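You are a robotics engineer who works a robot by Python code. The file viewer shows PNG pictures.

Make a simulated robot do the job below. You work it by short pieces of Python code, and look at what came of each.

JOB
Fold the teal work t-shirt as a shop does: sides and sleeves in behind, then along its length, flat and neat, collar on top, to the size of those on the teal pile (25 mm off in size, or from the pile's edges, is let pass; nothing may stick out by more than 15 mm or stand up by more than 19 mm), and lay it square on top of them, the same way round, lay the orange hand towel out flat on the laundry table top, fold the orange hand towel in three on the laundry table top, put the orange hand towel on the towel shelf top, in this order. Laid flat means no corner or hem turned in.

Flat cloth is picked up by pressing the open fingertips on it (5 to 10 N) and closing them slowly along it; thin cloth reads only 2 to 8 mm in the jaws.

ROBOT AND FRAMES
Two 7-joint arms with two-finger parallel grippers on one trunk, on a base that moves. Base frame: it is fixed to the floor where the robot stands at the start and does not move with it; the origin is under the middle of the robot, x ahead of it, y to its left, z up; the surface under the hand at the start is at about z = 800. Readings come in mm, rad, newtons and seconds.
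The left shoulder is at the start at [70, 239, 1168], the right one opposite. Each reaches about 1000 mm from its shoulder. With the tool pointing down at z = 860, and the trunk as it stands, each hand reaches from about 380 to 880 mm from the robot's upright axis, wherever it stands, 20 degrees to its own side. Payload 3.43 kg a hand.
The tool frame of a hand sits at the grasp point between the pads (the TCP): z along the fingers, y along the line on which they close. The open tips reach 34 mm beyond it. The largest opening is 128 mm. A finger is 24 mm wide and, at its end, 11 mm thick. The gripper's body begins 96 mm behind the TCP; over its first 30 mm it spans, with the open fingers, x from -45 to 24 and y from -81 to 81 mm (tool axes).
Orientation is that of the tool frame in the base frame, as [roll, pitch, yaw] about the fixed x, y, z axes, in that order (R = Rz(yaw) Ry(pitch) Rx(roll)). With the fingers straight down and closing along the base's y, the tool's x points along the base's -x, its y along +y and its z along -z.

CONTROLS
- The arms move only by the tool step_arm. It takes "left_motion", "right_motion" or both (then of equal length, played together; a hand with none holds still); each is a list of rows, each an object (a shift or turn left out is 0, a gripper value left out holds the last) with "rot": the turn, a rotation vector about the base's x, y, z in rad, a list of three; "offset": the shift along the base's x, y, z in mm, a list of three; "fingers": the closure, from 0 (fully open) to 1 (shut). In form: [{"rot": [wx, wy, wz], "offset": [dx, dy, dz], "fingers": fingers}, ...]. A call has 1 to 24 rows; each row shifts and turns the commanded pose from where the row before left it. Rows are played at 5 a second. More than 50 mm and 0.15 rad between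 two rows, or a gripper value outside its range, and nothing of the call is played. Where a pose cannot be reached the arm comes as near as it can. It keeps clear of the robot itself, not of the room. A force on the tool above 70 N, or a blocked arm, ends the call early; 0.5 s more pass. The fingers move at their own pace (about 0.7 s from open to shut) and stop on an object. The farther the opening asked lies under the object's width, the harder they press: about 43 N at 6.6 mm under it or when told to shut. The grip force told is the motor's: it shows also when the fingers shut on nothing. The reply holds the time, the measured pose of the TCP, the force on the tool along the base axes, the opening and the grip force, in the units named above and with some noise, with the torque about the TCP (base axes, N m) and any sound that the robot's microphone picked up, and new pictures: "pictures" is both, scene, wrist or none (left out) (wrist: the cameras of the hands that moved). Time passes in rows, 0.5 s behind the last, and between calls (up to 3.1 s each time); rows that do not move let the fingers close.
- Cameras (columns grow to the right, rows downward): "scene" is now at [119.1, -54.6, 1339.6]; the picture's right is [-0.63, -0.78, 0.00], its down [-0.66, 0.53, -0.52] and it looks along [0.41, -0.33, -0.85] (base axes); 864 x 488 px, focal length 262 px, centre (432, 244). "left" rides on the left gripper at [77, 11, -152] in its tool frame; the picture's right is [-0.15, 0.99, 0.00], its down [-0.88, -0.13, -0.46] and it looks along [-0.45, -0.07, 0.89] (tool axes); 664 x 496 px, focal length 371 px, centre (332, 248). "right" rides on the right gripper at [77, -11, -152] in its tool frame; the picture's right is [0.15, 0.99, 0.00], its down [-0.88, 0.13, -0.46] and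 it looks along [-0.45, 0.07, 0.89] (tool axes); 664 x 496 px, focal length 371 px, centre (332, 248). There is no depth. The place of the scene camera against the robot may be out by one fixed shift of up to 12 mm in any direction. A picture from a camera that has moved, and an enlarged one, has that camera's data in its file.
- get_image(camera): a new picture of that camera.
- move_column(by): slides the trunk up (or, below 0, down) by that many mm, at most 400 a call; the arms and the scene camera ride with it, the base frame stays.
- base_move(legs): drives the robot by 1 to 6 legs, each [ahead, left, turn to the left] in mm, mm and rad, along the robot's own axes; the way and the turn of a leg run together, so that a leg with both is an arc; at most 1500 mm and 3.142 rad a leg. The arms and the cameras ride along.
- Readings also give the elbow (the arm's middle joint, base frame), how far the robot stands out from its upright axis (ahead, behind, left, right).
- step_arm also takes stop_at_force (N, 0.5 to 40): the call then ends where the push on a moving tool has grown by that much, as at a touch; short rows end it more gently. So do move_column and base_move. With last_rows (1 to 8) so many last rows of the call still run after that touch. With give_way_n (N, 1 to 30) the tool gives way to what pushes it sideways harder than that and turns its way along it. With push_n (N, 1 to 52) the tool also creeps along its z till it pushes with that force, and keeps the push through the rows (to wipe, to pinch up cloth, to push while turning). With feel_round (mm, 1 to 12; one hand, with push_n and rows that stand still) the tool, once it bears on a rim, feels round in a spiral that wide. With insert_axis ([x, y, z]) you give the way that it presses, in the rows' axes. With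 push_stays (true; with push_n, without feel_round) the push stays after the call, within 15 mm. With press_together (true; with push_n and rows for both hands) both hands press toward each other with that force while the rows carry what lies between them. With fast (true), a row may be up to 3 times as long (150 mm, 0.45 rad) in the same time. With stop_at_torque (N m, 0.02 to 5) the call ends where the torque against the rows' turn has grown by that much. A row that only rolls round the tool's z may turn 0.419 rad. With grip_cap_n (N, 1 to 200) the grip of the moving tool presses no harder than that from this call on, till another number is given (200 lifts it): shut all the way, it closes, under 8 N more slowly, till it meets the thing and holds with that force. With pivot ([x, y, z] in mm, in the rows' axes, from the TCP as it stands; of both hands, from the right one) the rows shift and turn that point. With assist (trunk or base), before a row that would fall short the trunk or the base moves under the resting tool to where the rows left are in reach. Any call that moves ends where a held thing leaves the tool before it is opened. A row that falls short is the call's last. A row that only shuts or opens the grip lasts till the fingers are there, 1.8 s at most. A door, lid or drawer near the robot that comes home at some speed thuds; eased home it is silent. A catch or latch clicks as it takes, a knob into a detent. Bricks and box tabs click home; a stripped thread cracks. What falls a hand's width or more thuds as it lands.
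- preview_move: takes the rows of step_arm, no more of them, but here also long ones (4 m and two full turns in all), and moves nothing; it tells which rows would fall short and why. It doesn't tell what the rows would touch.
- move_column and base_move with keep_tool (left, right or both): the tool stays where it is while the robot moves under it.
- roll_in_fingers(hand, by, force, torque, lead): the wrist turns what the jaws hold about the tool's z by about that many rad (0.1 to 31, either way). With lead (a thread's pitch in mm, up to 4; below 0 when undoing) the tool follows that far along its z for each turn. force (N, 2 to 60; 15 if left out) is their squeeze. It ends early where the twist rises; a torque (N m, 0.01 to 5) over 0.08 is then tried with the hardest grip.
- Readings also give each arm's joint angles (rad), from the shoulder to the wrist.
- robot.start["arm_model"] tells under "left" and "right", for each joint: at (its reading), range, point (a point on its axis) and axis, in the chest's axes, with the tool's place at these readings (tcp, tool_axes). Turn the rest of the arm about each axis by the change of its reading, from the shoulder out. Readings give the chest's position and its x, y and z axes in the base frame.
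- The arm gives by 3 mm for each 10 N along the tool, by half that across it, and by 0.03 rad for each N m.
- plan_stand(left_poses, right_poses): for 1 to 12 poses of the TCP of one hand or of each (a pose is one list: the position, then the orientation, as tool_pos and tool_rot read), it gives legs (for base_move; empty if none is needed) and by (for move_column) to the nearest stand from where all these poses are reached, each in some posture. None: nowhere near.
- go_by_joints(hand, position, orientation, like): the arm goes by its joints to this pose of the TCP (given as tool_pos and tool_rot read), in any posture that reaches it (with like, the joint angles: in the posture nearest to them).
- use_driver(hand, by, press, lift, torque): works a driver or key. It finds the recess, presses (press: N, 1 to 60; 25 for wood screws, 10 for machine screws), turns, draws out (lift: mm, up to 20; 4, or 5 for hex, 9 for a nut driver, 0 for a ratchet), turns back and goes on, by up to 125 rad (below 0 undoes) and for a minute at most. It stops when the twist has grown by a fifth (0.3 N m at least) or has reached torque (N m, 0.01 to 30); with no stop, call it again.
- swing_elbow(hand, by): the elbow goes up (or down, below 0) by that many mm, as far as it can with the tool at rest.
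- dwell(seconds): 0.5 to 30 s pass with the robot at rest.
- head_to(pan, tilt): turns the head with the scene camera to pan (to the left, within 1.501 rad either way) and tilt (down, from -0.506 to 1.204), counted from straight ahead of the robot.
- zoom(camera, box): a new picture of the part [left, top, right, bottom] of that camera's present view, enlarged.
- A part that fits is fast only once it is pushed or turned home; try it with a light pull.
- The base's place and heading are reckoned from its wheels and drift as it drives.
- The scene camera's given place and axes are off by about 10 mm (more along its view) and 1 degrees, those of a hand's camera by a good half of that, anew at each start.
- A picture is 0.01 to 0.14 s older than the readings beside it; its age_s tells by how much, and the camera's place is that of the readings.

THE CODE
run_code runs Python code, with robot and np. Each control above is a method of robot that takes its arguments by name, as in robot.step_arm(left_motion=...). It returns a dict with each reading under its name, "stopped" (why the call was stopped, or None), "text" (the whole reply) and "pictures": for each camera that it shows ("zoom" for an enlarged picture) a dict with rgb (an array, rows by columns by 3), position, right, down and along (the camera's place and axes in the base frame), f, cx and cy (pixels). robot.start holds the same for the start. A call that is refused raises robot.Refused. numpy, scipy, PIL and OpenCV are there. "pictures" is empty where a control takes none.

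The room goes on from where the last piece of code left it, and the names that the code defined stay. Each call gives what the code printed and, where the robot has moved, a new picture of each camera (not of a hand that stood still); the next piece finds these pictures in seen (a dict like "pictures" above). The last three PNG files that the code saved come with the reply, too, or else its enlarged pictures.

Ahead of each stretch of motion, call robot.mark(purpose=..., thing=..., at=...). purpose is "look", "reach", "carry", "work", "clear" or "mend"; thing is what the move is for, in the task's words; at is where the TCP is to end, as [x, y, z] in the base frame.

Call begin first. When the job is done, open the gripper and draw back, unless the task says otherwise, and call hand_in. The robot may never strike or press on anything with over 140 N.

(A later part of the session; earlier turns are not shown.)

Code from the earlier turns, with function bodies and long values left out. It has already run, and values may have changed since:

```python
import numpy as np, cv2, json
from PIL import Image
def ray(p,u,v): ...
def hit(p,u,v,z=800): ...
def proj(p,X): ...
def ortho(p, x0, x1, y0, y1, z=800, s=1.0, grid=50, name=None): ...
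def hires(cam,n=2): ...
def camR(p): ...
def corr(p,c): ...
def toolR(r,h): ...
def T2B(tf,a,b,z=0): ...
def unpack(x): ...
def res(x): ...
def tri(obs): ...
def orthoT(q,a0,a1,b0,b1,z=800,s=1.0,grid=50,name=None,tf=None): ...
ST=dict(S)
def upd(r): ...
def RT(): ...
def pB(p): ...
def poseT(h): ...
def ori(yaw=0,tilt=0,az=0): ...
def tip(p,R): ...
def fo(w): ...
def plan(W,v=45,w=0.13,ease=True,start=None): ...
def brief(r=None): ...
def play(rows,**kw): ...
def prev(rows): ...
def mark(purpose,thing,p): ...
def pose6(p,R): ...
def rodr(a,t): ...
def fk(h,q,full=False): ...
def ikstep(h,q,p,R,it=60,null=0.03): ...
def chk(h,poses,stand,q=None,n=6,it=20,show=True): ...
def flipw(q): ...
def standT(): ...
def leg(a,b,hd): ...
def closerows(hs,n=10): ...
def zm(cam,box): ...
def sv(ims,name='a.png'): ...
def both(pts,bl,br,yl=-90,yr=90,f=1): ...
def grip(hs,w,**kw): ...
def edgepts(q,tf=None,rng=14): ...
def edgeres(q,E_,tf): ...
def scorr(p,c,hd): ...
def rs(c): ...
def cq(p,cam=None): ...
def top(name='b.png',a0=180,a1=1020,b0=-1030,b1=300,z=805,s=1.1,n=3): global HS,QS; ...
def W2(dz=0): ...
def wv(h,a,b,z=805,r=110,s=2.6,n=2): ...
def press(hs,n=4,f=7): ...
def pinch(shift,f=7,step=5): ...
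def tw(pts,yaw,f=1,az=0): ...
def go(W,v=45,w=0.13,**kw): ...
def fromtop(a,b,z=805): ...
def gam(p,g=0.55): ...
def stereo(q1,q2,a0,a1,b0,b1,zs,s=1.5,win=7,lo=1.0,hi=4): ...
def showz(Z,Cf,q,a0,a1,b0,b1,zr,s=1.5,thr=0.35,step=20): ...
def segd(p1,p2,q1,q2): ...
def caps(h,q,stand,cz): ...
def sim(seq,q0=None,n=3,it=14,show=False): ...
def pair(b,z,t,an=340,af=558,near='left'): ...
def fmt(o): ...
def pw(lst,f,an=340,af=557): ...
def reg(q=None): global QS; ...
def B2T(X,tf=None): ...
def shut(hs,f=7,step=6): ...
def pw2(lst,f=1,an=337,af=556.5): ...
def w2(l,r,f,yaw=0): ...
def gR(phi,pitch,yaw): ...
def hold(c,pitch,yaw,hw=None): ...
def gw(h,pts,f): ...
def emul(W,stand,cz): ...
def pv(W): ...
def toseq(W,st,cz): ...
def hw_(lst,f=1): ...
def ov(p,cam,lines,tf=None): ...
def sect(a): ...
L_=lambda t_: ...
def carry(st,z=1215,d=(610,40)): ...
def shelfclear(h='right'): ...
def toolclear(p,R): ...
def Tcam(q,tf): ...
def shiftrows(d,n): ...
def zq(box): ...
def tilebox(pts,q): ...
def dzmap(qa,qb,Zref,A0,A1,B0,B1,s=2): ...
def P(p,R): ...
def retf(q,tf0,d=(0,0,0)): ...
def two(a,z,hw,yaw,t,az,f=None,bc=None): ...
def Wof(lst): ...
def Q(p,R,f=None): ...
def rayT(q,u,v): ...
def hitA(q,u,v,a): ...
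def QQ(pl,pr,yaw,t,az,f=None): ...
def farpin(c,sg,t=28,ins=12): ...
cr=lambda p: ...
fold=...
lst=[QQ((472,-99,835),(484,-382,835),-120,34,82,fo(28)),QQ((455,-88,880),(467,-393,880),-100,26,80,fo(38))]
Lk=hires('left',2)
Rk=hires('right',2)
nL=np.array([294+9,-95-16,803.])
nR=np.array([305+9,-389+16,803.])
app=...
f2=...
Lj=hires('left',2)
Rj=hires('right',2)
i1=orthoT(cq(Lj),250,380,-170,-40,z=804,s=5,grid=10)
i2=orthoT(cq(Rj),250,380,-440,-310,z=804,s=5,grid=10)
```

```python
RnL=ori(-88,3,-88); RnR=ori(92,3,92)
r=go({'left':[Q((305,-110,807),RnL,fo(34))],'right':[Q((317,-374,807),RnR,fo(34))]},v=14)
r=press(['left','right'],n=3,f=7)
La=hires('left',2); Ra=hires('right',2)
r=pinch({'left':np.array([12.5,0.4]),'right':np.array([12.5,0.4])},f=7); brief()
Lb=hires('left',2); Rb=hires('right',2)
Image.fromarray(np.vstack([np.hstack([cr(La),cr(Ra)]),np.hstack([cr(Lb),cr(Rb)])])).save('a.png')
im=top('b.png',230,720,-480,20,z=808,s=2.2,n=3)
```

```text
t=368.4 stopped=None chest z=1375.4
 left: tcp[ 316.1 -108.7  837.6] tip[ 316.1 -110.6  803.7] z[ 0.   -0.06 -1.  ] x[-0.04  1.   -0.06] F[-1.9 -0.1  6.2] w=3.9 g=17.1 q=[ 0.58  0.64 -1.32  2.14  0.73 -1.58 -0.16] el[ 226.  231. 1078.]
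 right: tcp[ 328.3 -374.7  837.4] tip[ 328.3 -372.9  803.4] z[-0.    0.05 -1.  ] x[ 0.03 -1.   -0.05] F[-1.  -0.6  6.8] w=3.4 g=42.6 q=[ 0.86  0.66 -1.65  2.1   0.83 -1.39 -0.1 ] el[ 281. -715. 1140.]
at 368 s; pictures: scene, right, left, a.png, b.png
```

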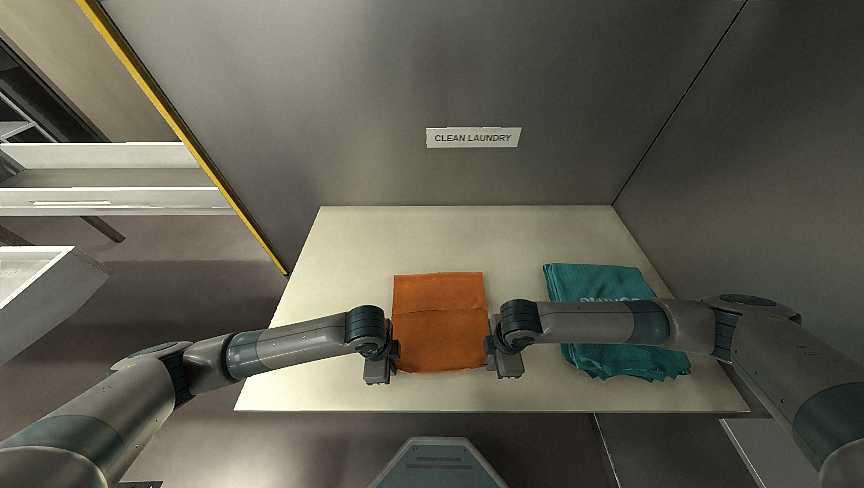

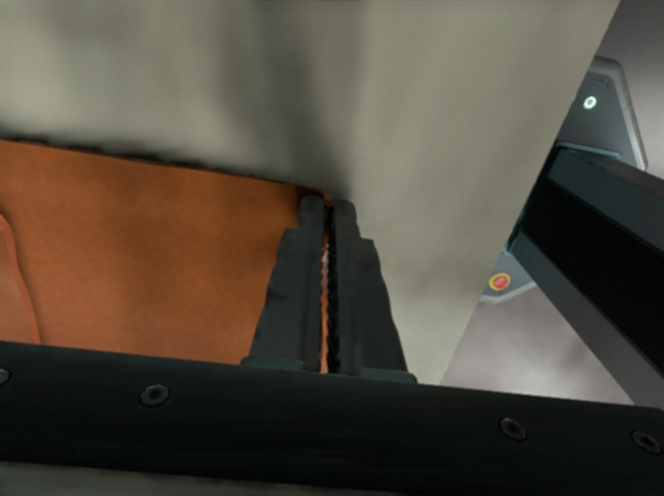

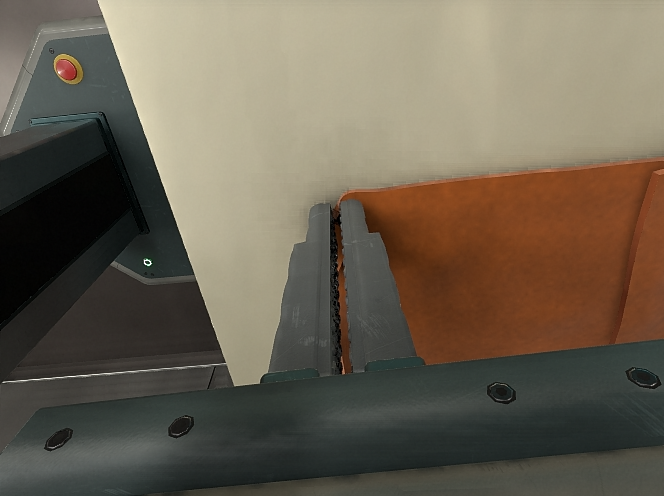

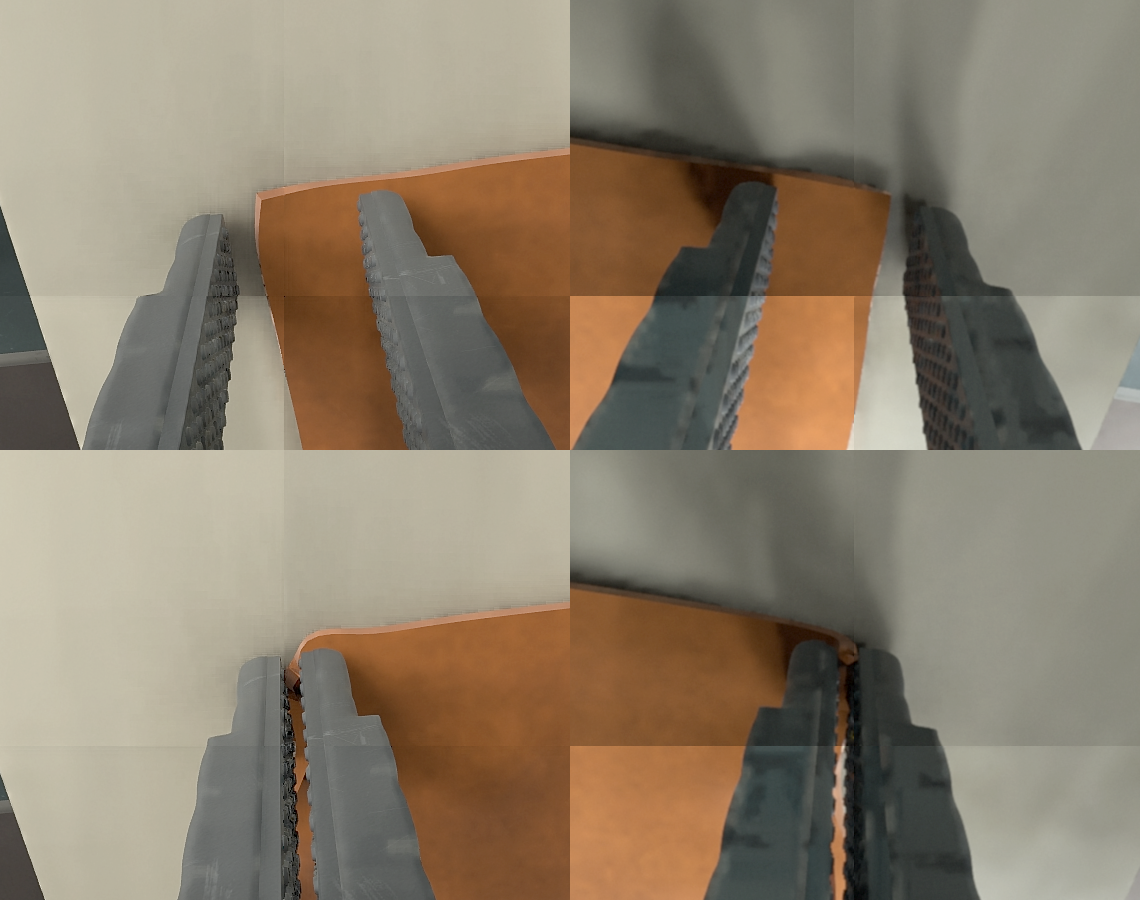

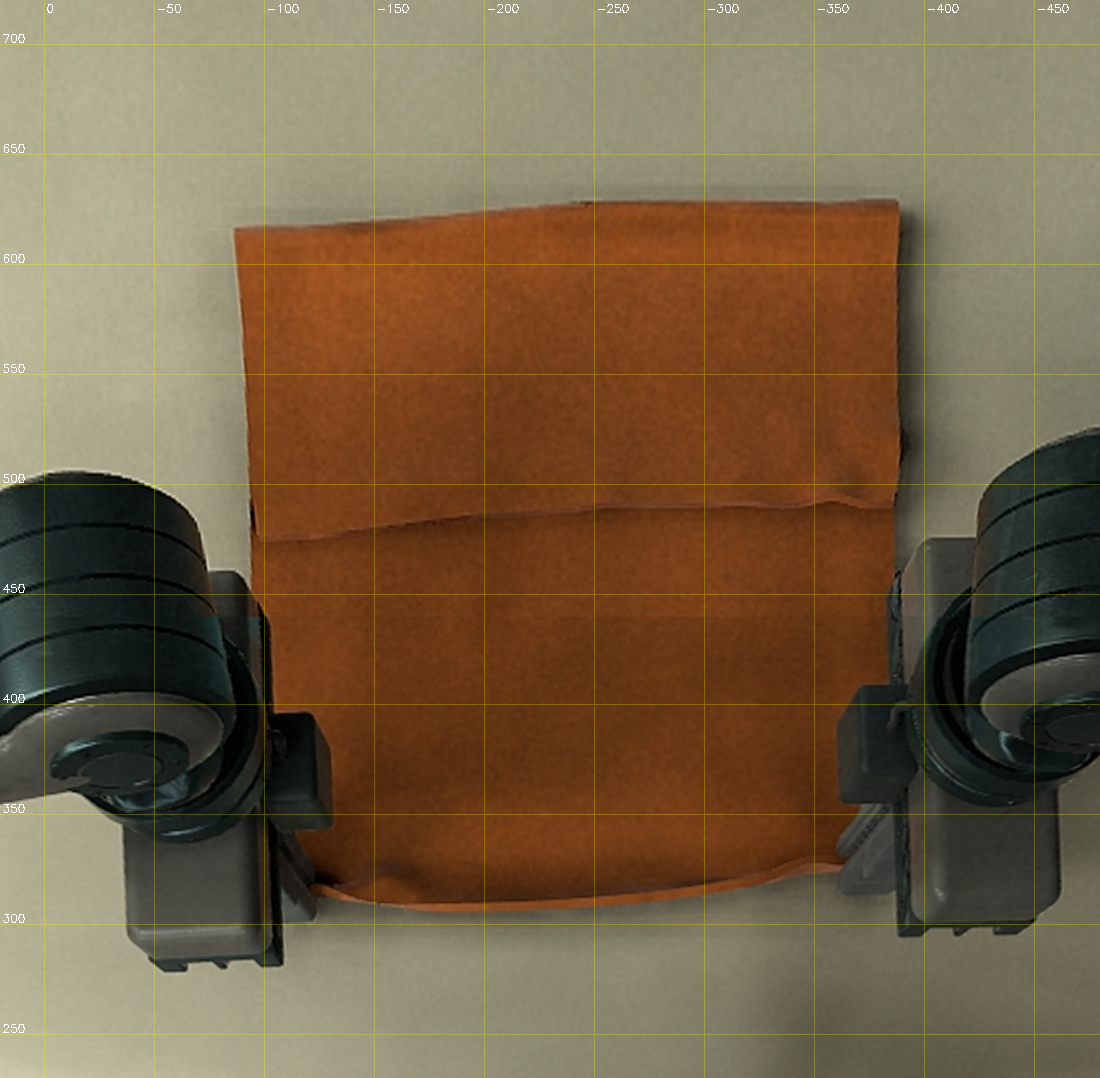

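```python
def Q2(pl,pr,t,az,f=None):
    return {'left':Q(pl,ori(-88,t,2-az),f),'right':Q(pr,ori(92,t,2+az),f)}
f2=[Q2((334,-110.5,850),(346,-373,850),3,90),Q2((388,-110,907),(400,-372.5,907),3,110),Q2((465,-109,928),(477,-372,928),6,150),Q2((545,-108,893),(557,-371,893),12,170),Q2((590,-107,834),(602,-370,834),17,175)]
mark('work','orange hand towel',f2[-1]['right'][0])
r=go(Wof(f2),v=22,w=0.1); brief()
im=top('b.png',380,720,-440,-40,z=815,s=2.8,n=3)
Lk=hires('left',2); Rk=hires('right',2); sv([gam(Lk,0.7)[:760,:1000],gam(Rk,0.7)[:760,328:]],'a.png')
```

```text
t=372.9 stopped=None chest z=1375.3
 left: tcp[ 600.9 -105.4  863.6] tip[ 591.1 -106.4  831.1] z[-0.29 -0.03 -0.96] x[-0.04  1.   -0.02] F[ 0.2 -0.4  0. ] w=3.9 g=16.2 q=[ 1.    0.25 -1.18  0.95  1.19 -1.64 -0.91] el[ 382.   76. 1159.]
 right: tcp[ 614.1 -370.1  862.6] tip[ 604.3 -369.6  830.1] z[-0.29  0.02 -0.96] x[ 0.03 -1.   -0.03] F[ 1.8  0.2 -1.6] w=3.1 g=43.1 q=[ 1.13  0.2  -1.47  0.81  1.43 -1.51 -1.01] el[ 400. -536. 1198.]
at 373 s; pictures: scene, right, left, b.png, a.png
```

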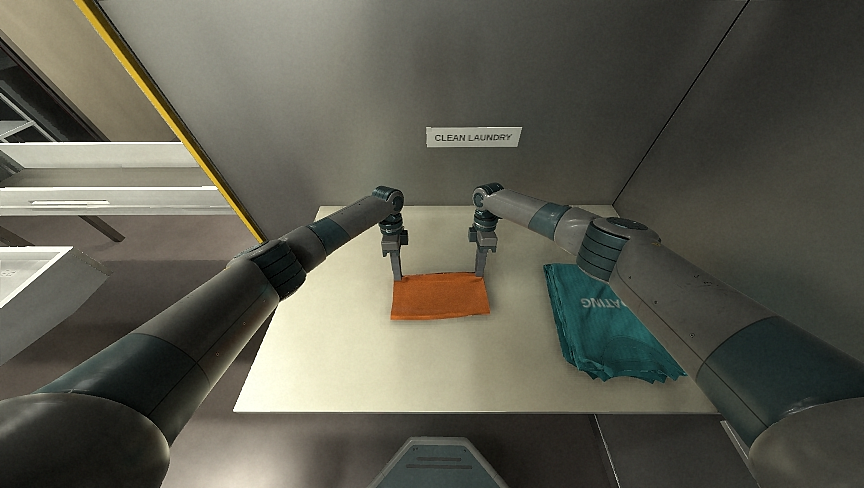

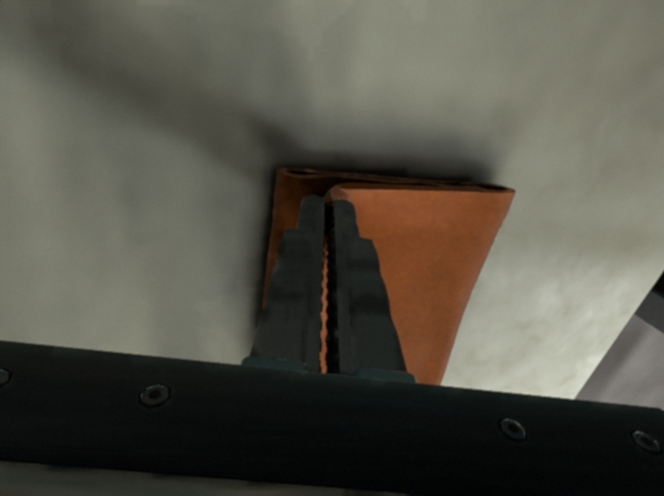

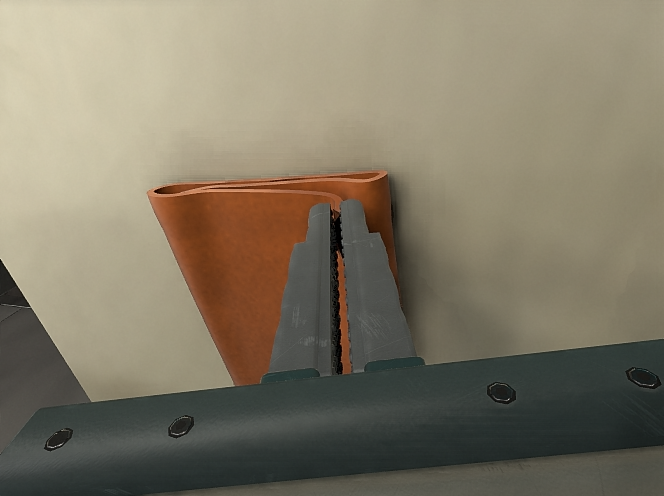

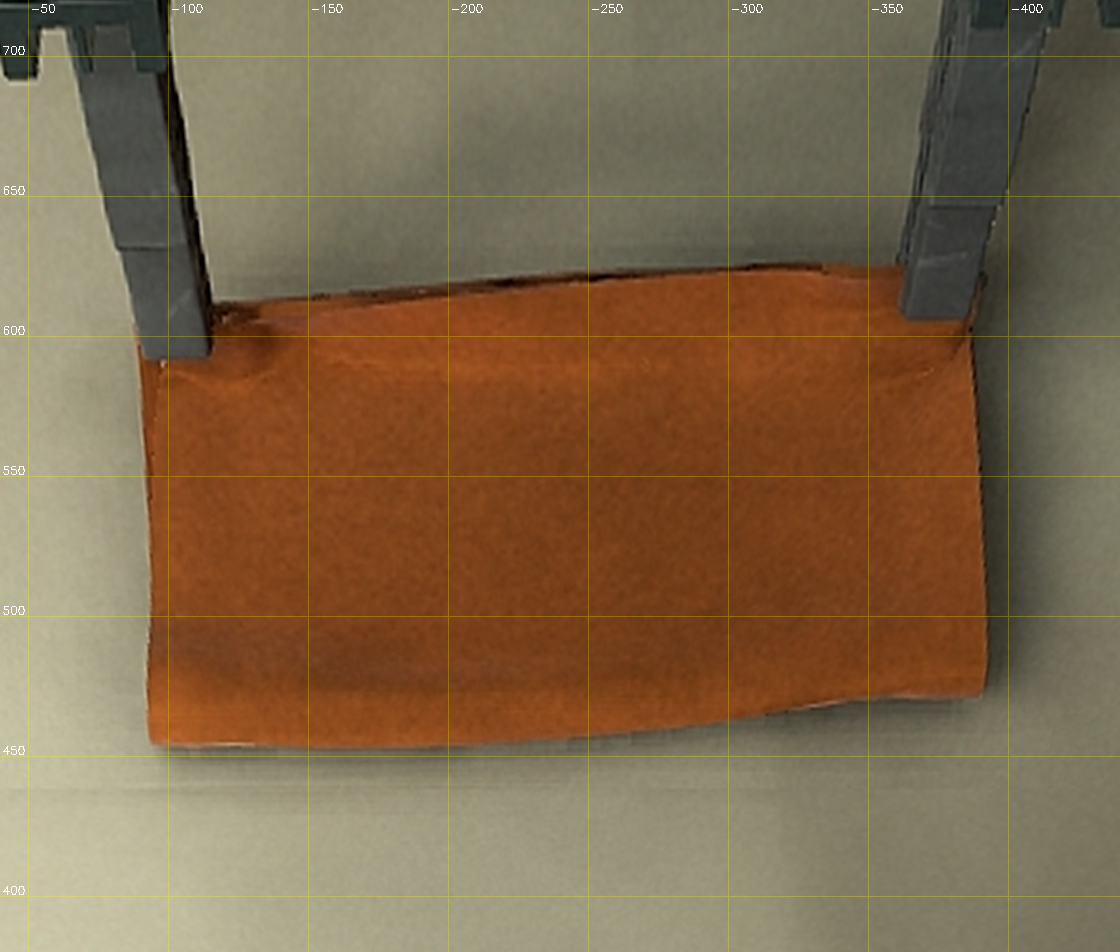

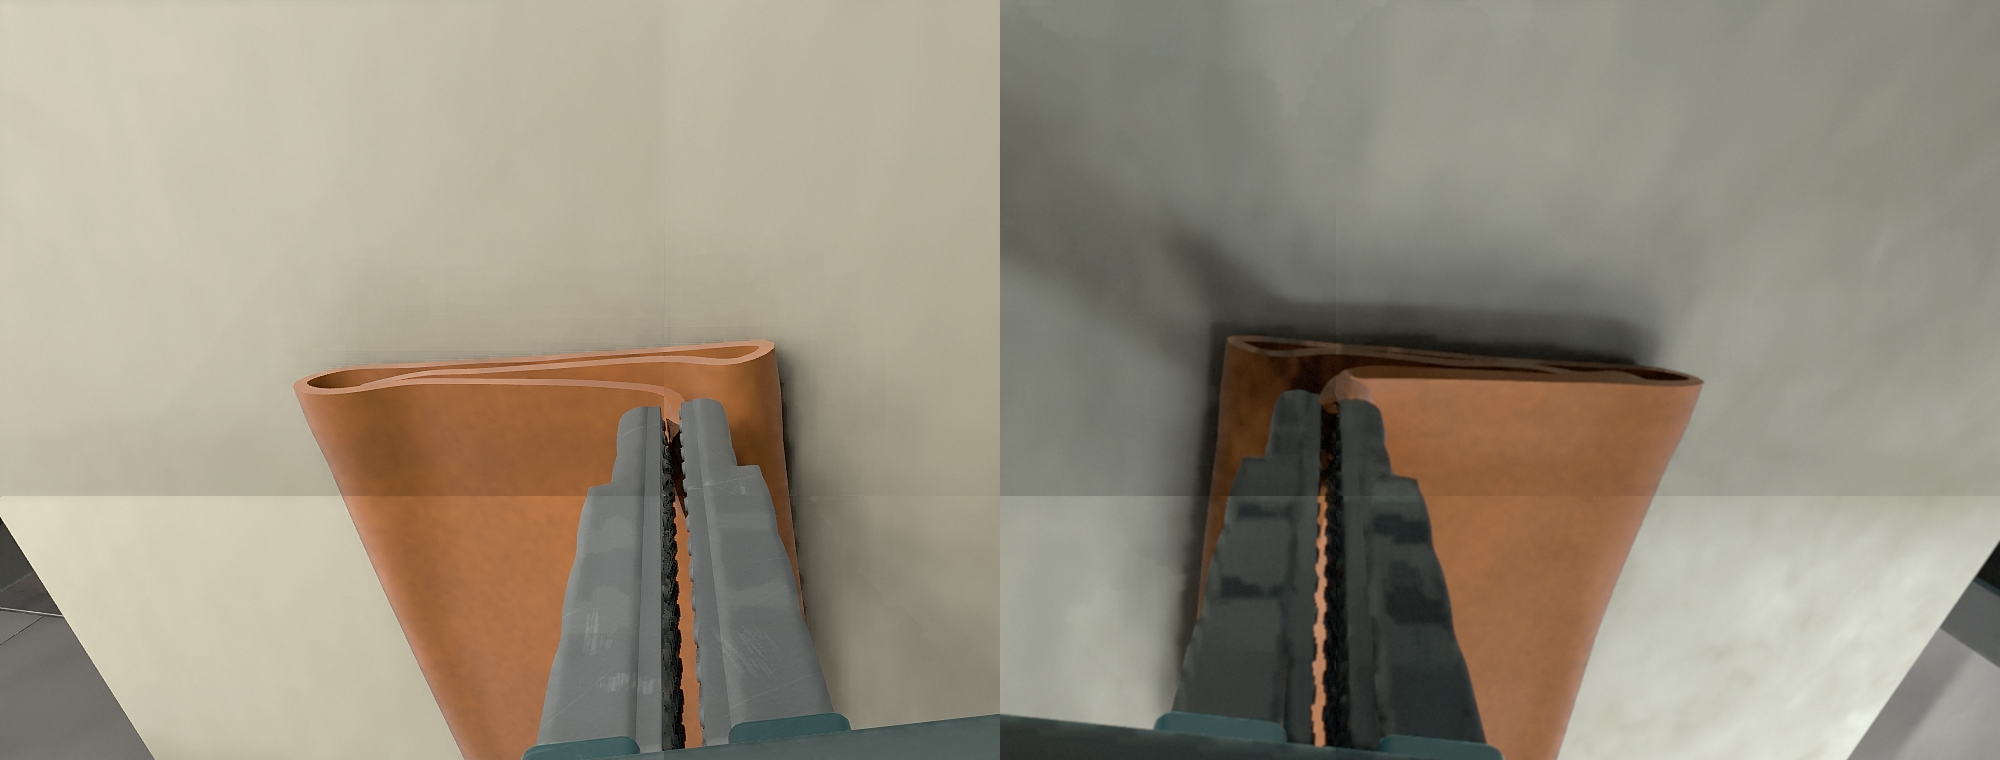

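```python
mark('clear','orange hand towel',tip((585,-375,905),ori(92,5,182)))
r=go(Wof([Q2((591,-105.5,827),(603,-370,827),17,175)]),v=7)
r=go(Wof([Q2((598,-105.5,829),(610,-370,829),17,175,fo(18))]),v=7)
r=go(Wof([Q2((607,-105,846),(619,-370,846),16,175,fo(36)),Q2((603,-100,880),(615,-374,880),11,175,fo(44)),Q2((570,-95,905),(582,-380,905),4,175,fo(44))]),v=18); brief()
im=top('b.png',380,720,-440,-40,z=815,s=2.8,n=3)
Lk=hires('left',2); Rk=hires('right',2); sv([gam(Lk,0.7)[:760,:1000],gam(Rk,0.7)[:760,328:]],'a.png')
```

```text
t=378.3 stopped=None chest z=1375.2
 left: tcp[572.5 -94.6 938.8] tip[570.1 -94.8 904.9] z[-0.07 -0.01 -1.  ] x[-0.03  1.   -0.  ] F[ 0.5 -0.4 -0.2] w=42.9 g=0.1 q=[ 1.    0.46 -1.17  1.5   1.11 -1.68 -0.6 ] el[ 360.  161. 1170.]
 right: tcp[ 584.  -380.1  938.8] tip[ 581.6 -380.1  904.9] z[-0.07  0.   -1.  ] x[ 0.04 -1.   -0.  ] F[ 1.7 -0.4 -1.6] w=43.1 g=0.0 q=[ 1.2   0.45 -1.5   1.43  1.31 -1.48 -0.64] el[ 384. -639. 1233.]
at 378 s; pictures: scene, right, left, b.png, a.png
```

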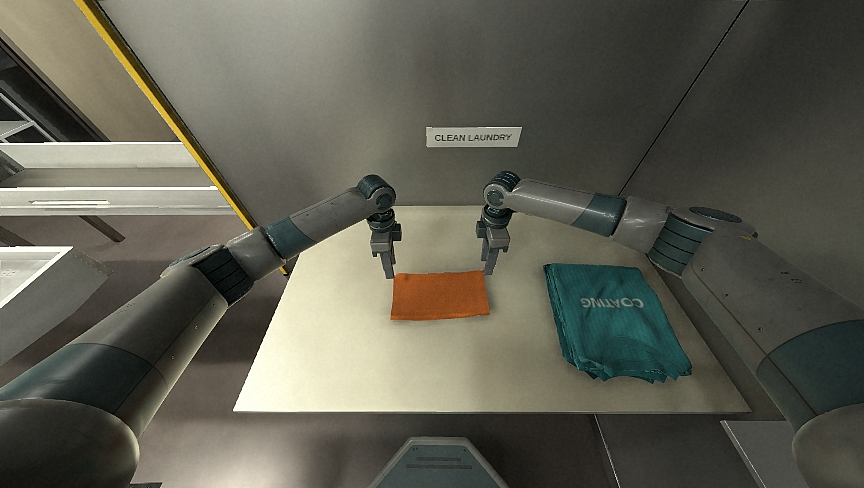

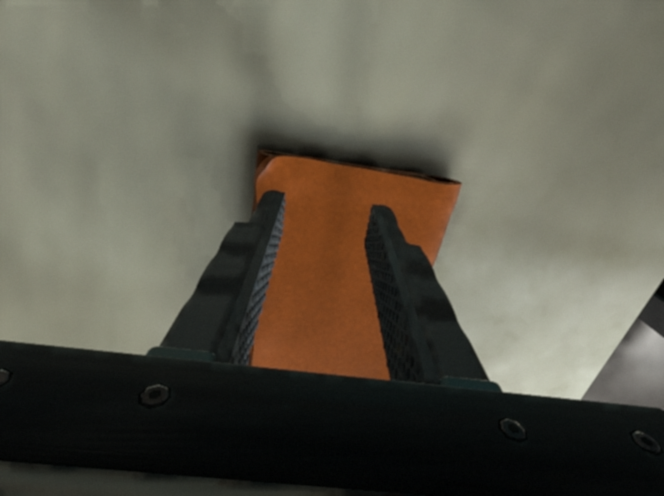

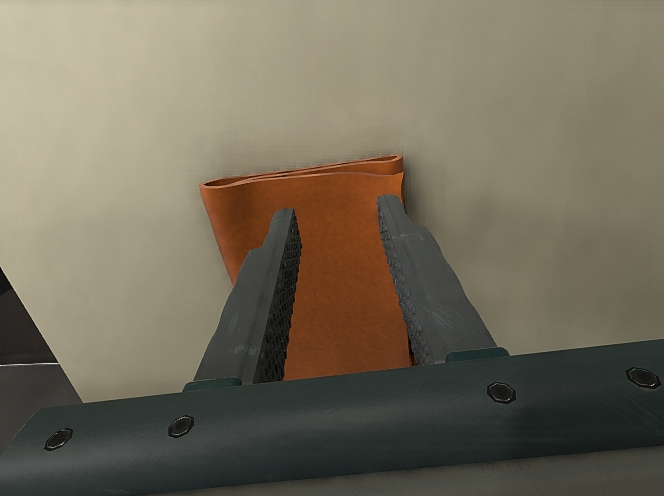

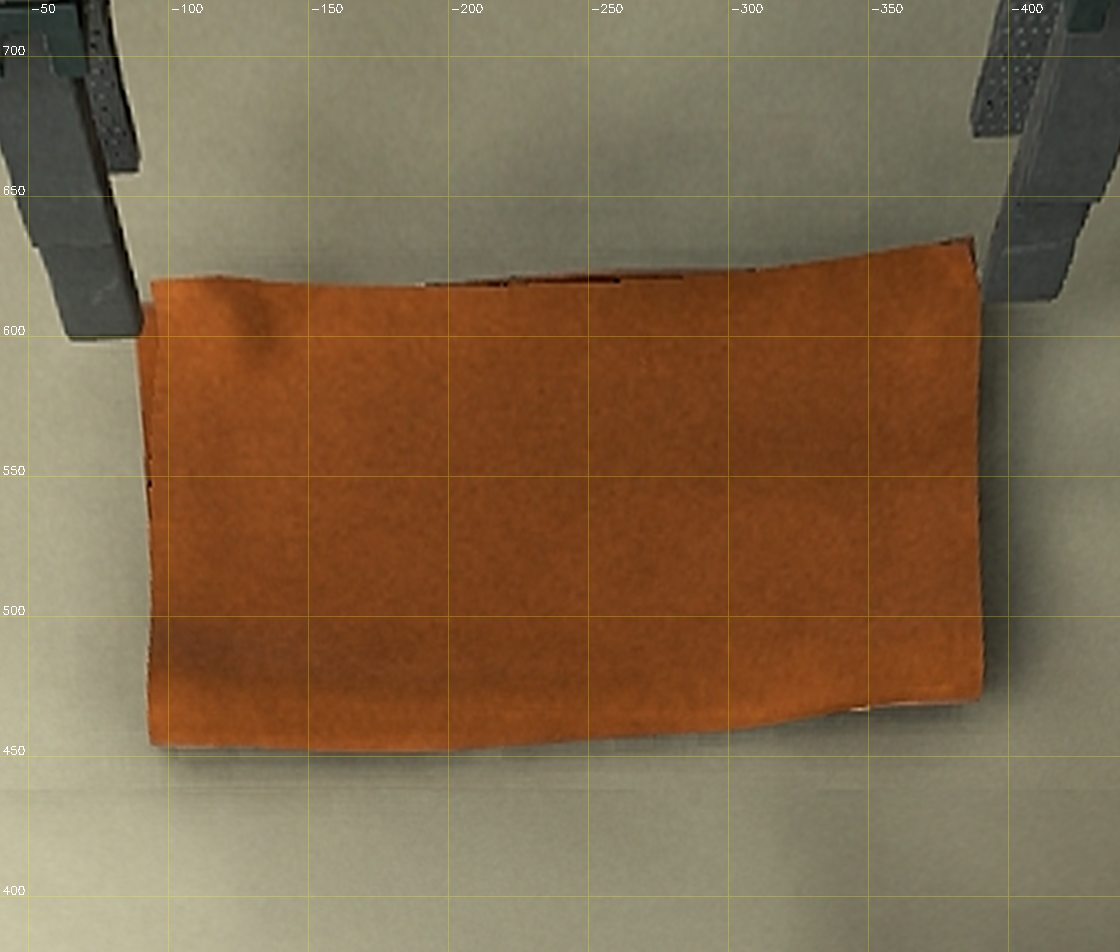

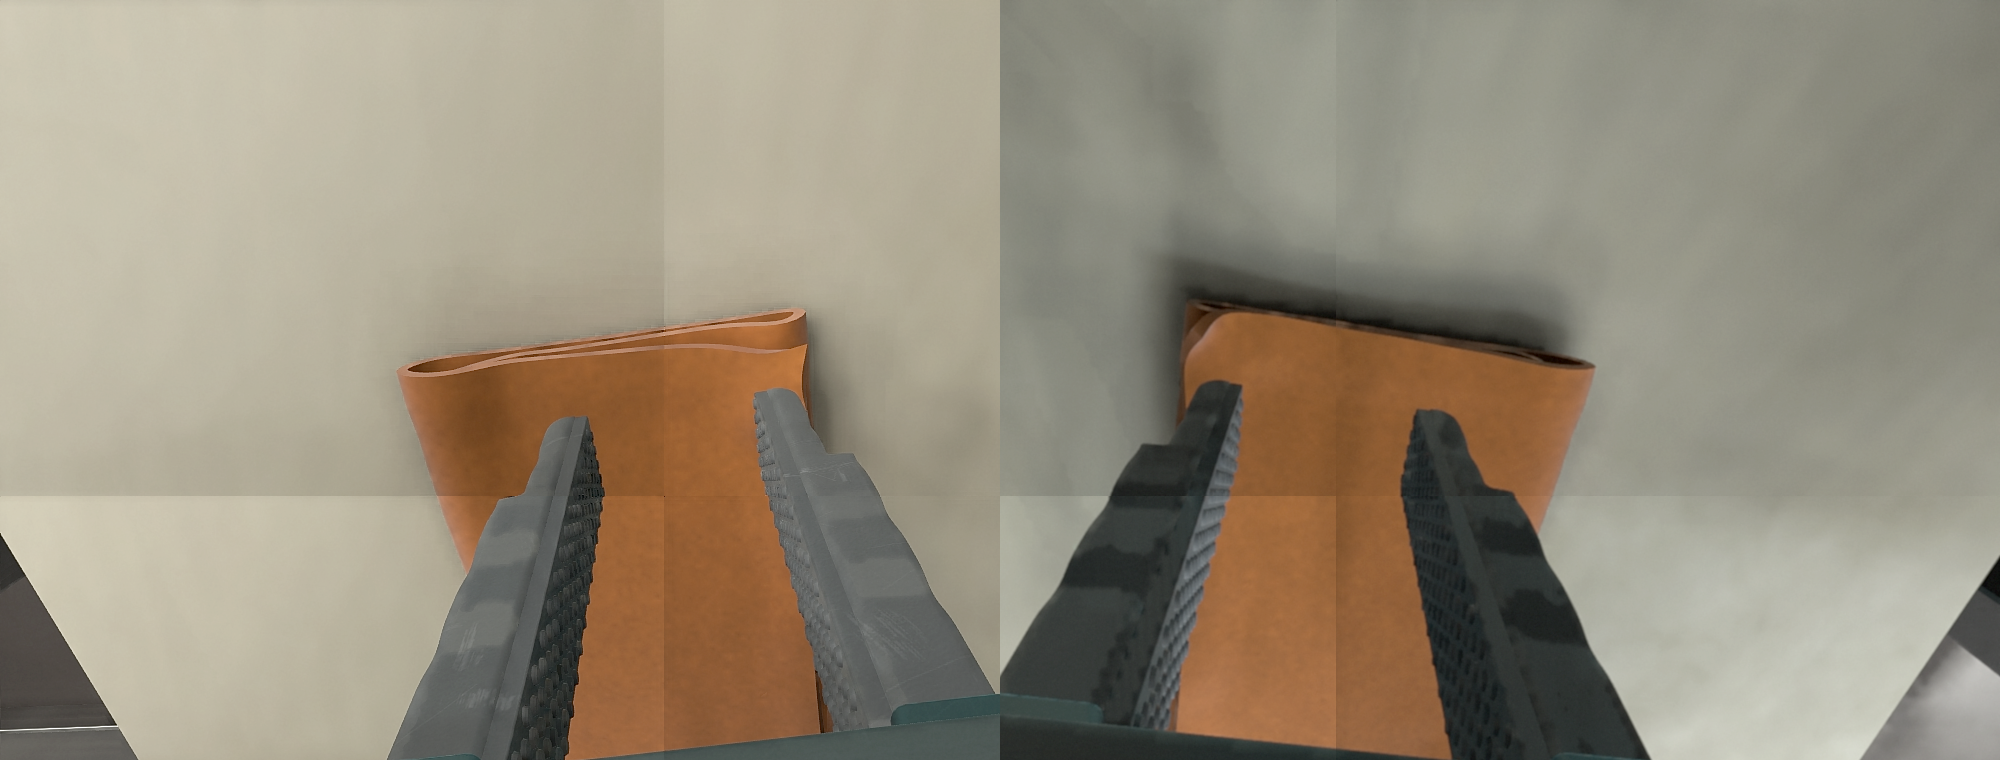

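```python
z1=zm('right',[225,125,345,215]); z2=zm('left',[330,130,450,220]); z3=zm('scene',[380,258,500,326])
Image.fromarray(np.vstack([np.hstack([gam(z2,0.6),gam(z1,0.6)]),np.array(Image.fromarray(gam(z3,0.7)).resize((1328,750),Image.LANCZOS))])).save('a.png')
```

```text
at 378 s; pictures: a.png
```

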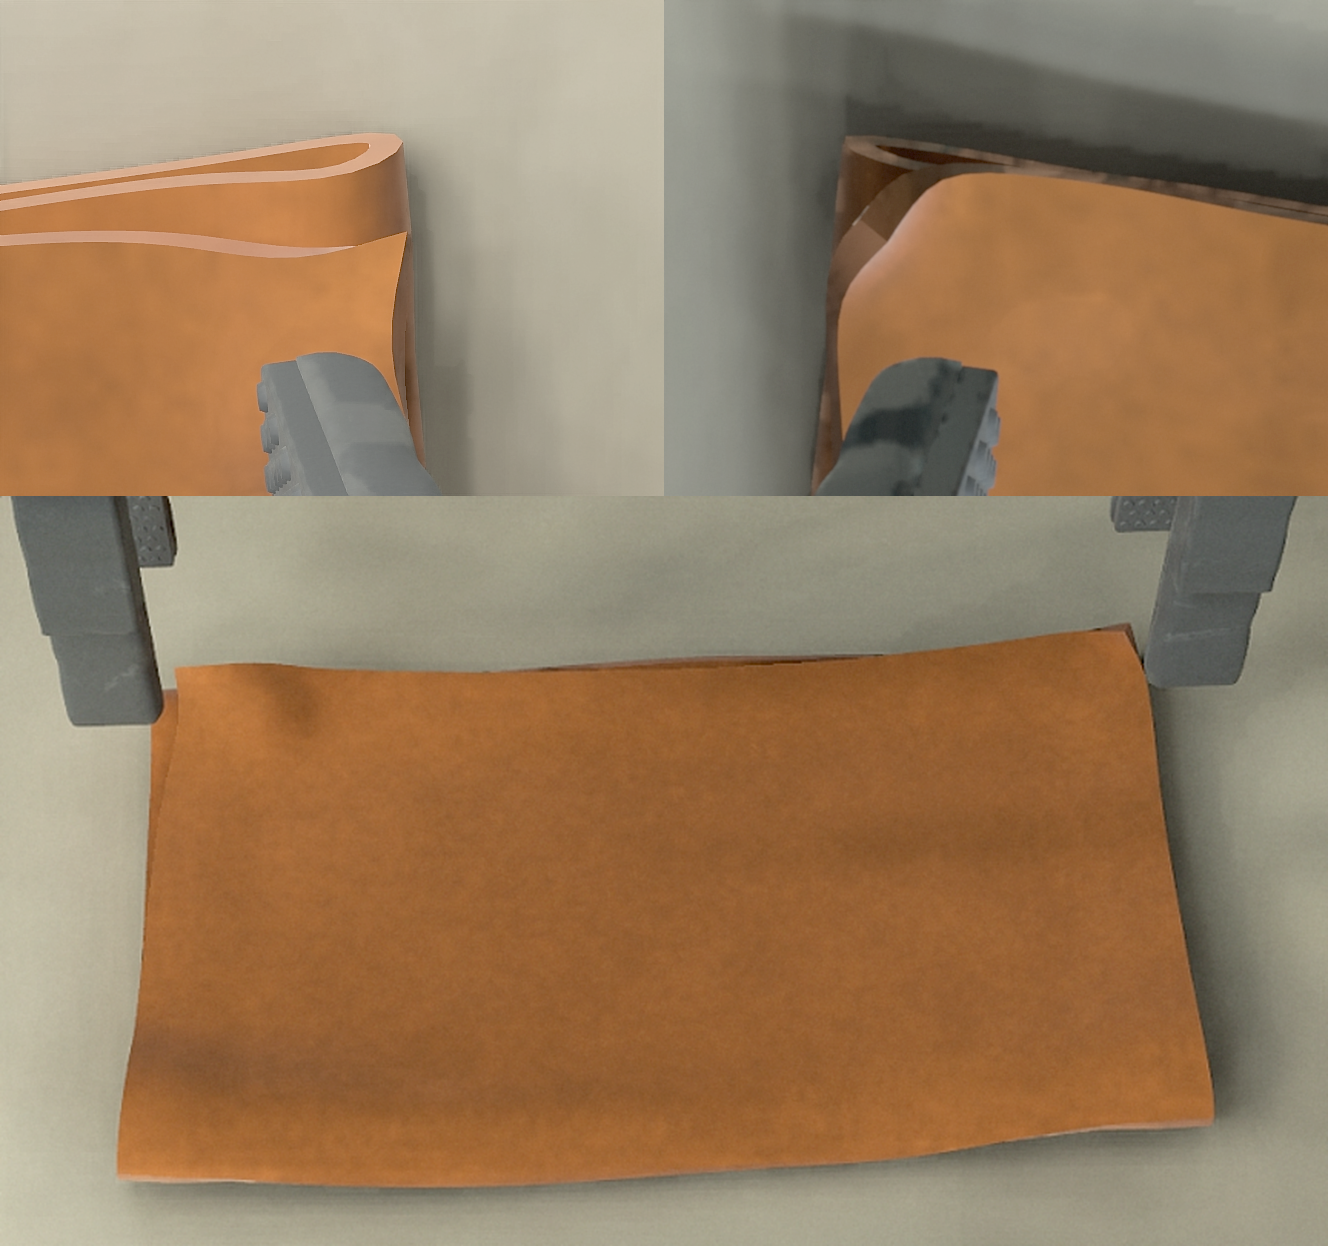

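```python
mark('work','orange hand towel',tip((619,-378,813),ori(92)))
r=go(Wof([Q2((580,-108,865),(592,-362,868),0,175,fo(14)),Q2((588,-116,838),(601,-362,840),0,175,1)]),v=16)
r=go(Wof([Q2((598,-109,824),(611,-371,825),0,175,1),Q2((604,-104,812),(618,-377,812),0,175,1)]),v=8); brief()
mark('clear','orange hand towel',tip((540,-368,890),ori(92,5,2)))
r=go(Wof([Q2((604,-104,840),(618,-377,840),0,175,1),Q2((585,-106,880),(598,-374,880),0,5,fo(20)),Q2((530,-112,890),(543,-368,890),5,2,fo(52))]),v=24); brief()
im=top('b.png',380,720,-440,-40,z=815,s=2.8,n=3)
z1=zm('right',[130,110,400,290]); z2=zm('left',[260,110,530,290]); sv([gam(z2,0.6),gam(z1,0.6)],'a.png')
```

```text
t=382.6 stopped=None chest z=1375.2
 left: tcp[ 603.3 -104.6  847. ] tip[ 603.3 -104.7  813. ] z[ 0. -0. -1.] x[-0.03  1.   -0.  ] F[-0.7 -1.6  1.9] w=0.0 g=32.9 q=[ 0.93  0.37 -1.22  1.27  0.98 -1.47 -0.7 ] el[ 355.  124. 1138.]
 right: tcp[ 617.1 -376.   846.8] tip[ 617.1 -376.   812.8] z[ 0.  0. -1.] x[ 0.04 -1.    0.  ] F[1.  1.1 0.5] w=0.0 g=31.3 q=[ 1.09  0.35 -1.52  1.18  1.19 -1.3  -0.75] el[ 379. -598. 1188.]
t=384.9 stopped=None chest z=1375.3
 left: tcp[ 527.4 -111.3  923.3] tip[ 530.2 -111.3  889.4] z[ 0.08  0.   -1.  ] x[-0.04  1.   -0.  ] F[ 0.1 -0.1  0.2] w=52.0 g=0.1 q=[ 0.9   0.51 -1.2   1.76  0.93 -1.64 -0.42] el[ 333.  181. 1144.]
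 right: tcp[ 540.9 -369.2  923.4] tip[ 543.8 -368.8  889.5] z[ 0.09  0.01 -1.  ] x[ 0.04 -1.   -0.01] F[ 1.3 -0.6 -0.9] w=52.5 g=0.0 q=[ 1.14  0.53 -1.53  1.71  1.09 -1.4  -0.41] el[ 362. -669. 1215.]
at 385 s; pictures: scene, right, left, b.png, a.png
```

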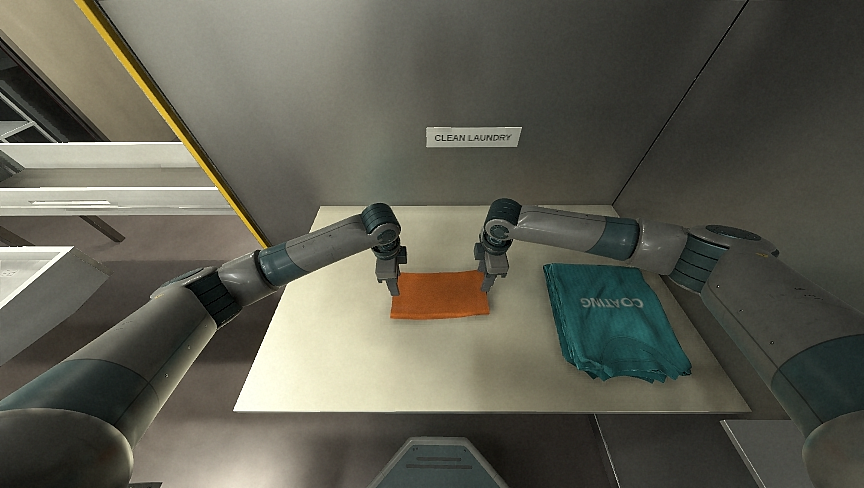

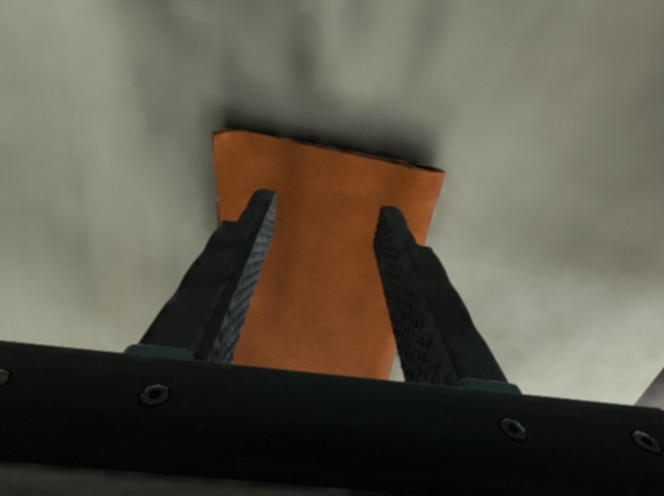

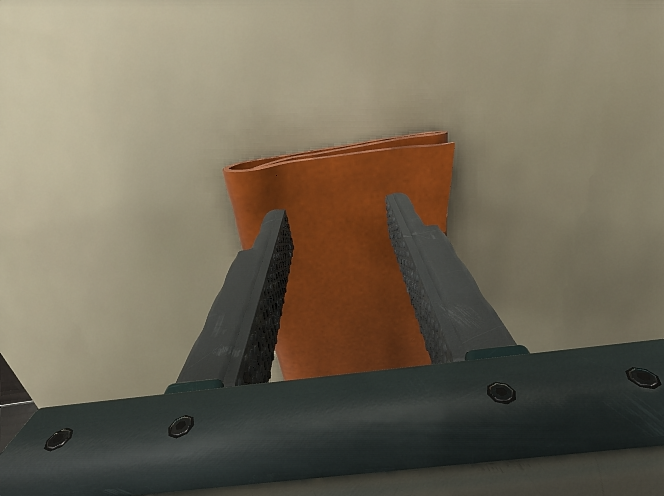

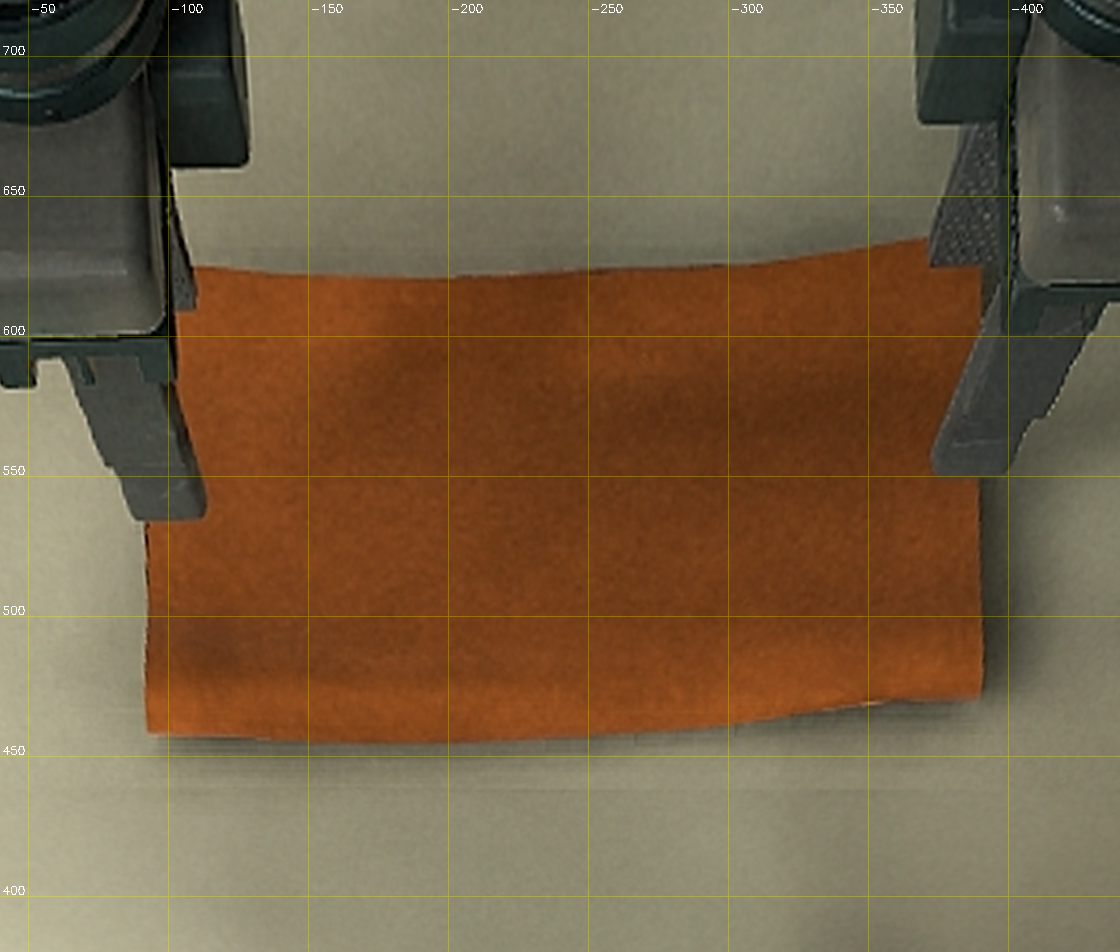

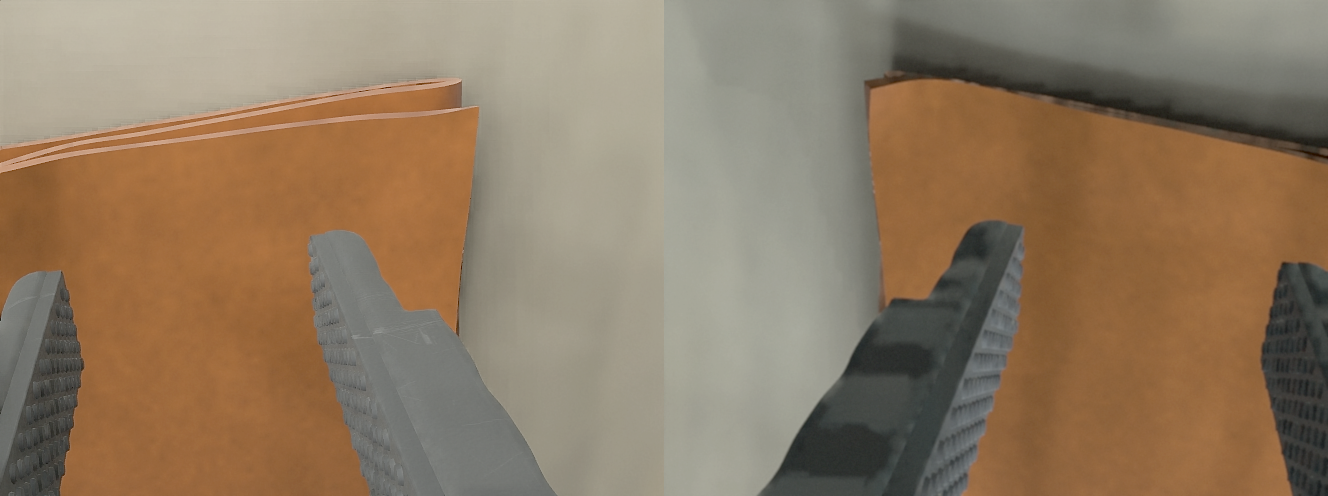

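```python
EL=np.array([503,-117,809.]); ER=np.array([516,-364,809.])
def tl(w): return np.degrees(np.arcsin(7.5/(w+8)))
def scoop(h,w,dz=0,t=None):
    t=tl(w) if t is None else t; R_=ori(-88 if h=='left' else 92,t,2); E_=EL if h=='left' else ER
    y=np.array([np.cos(np.radians(t))*np.cos(np.radians(2)),np.cos(np.radians(t))*np.sin(np.radians(2)),np.sin(np.radians(t))])
    return Q(E_-y*w/2+[0,0,dz],R_,fo(w))
mark('reach','orange hand towel',scoop('right',52)[0])
r=go({h:[scoop(h,52,40),scoop(h,52,3)] for h in('left','right')},v=24)
r=press(['left','right'],n=3,f=7); brief()
La=hires('left',2); Ra=hires('right',2)
cr2=lambda p:gam(p,0.65)[200:700,330:1000]
sv([cr2(La),cr2(Ra)],'a.png')
```

```text
t=388.3 stopped=None chest z=1375.5
 left: tcp[ 473.2 -118.1  840. ] tip[ 477.8 -117.9  806.3] z[ 0.13  0.01 -0.99] x[-0.03  1.    0.  ] F[0.  0.2 4. ] w=52.1 g=0.4 q=[ 0.76  0.52 -1.3   1.8   0.74 -1.51 -0.34] el[ 294.  185. 1102.]
 right: tcp[ 486.2 -364.5  838.8] tip[ 490.7 -364.5  805.1] z[ 0.13  0.   -0.99] x[ 0.04 -1.    0.  ] F[-0.2 -0.9  6.1] w=52.4 g=0.1 q=[ 1.    0.53 -1.61  1.75  0.88 -1.31 -0.29] el[ 334. -668. 1166.]
at 388 s; pictures: scene, right, left, a.png
```

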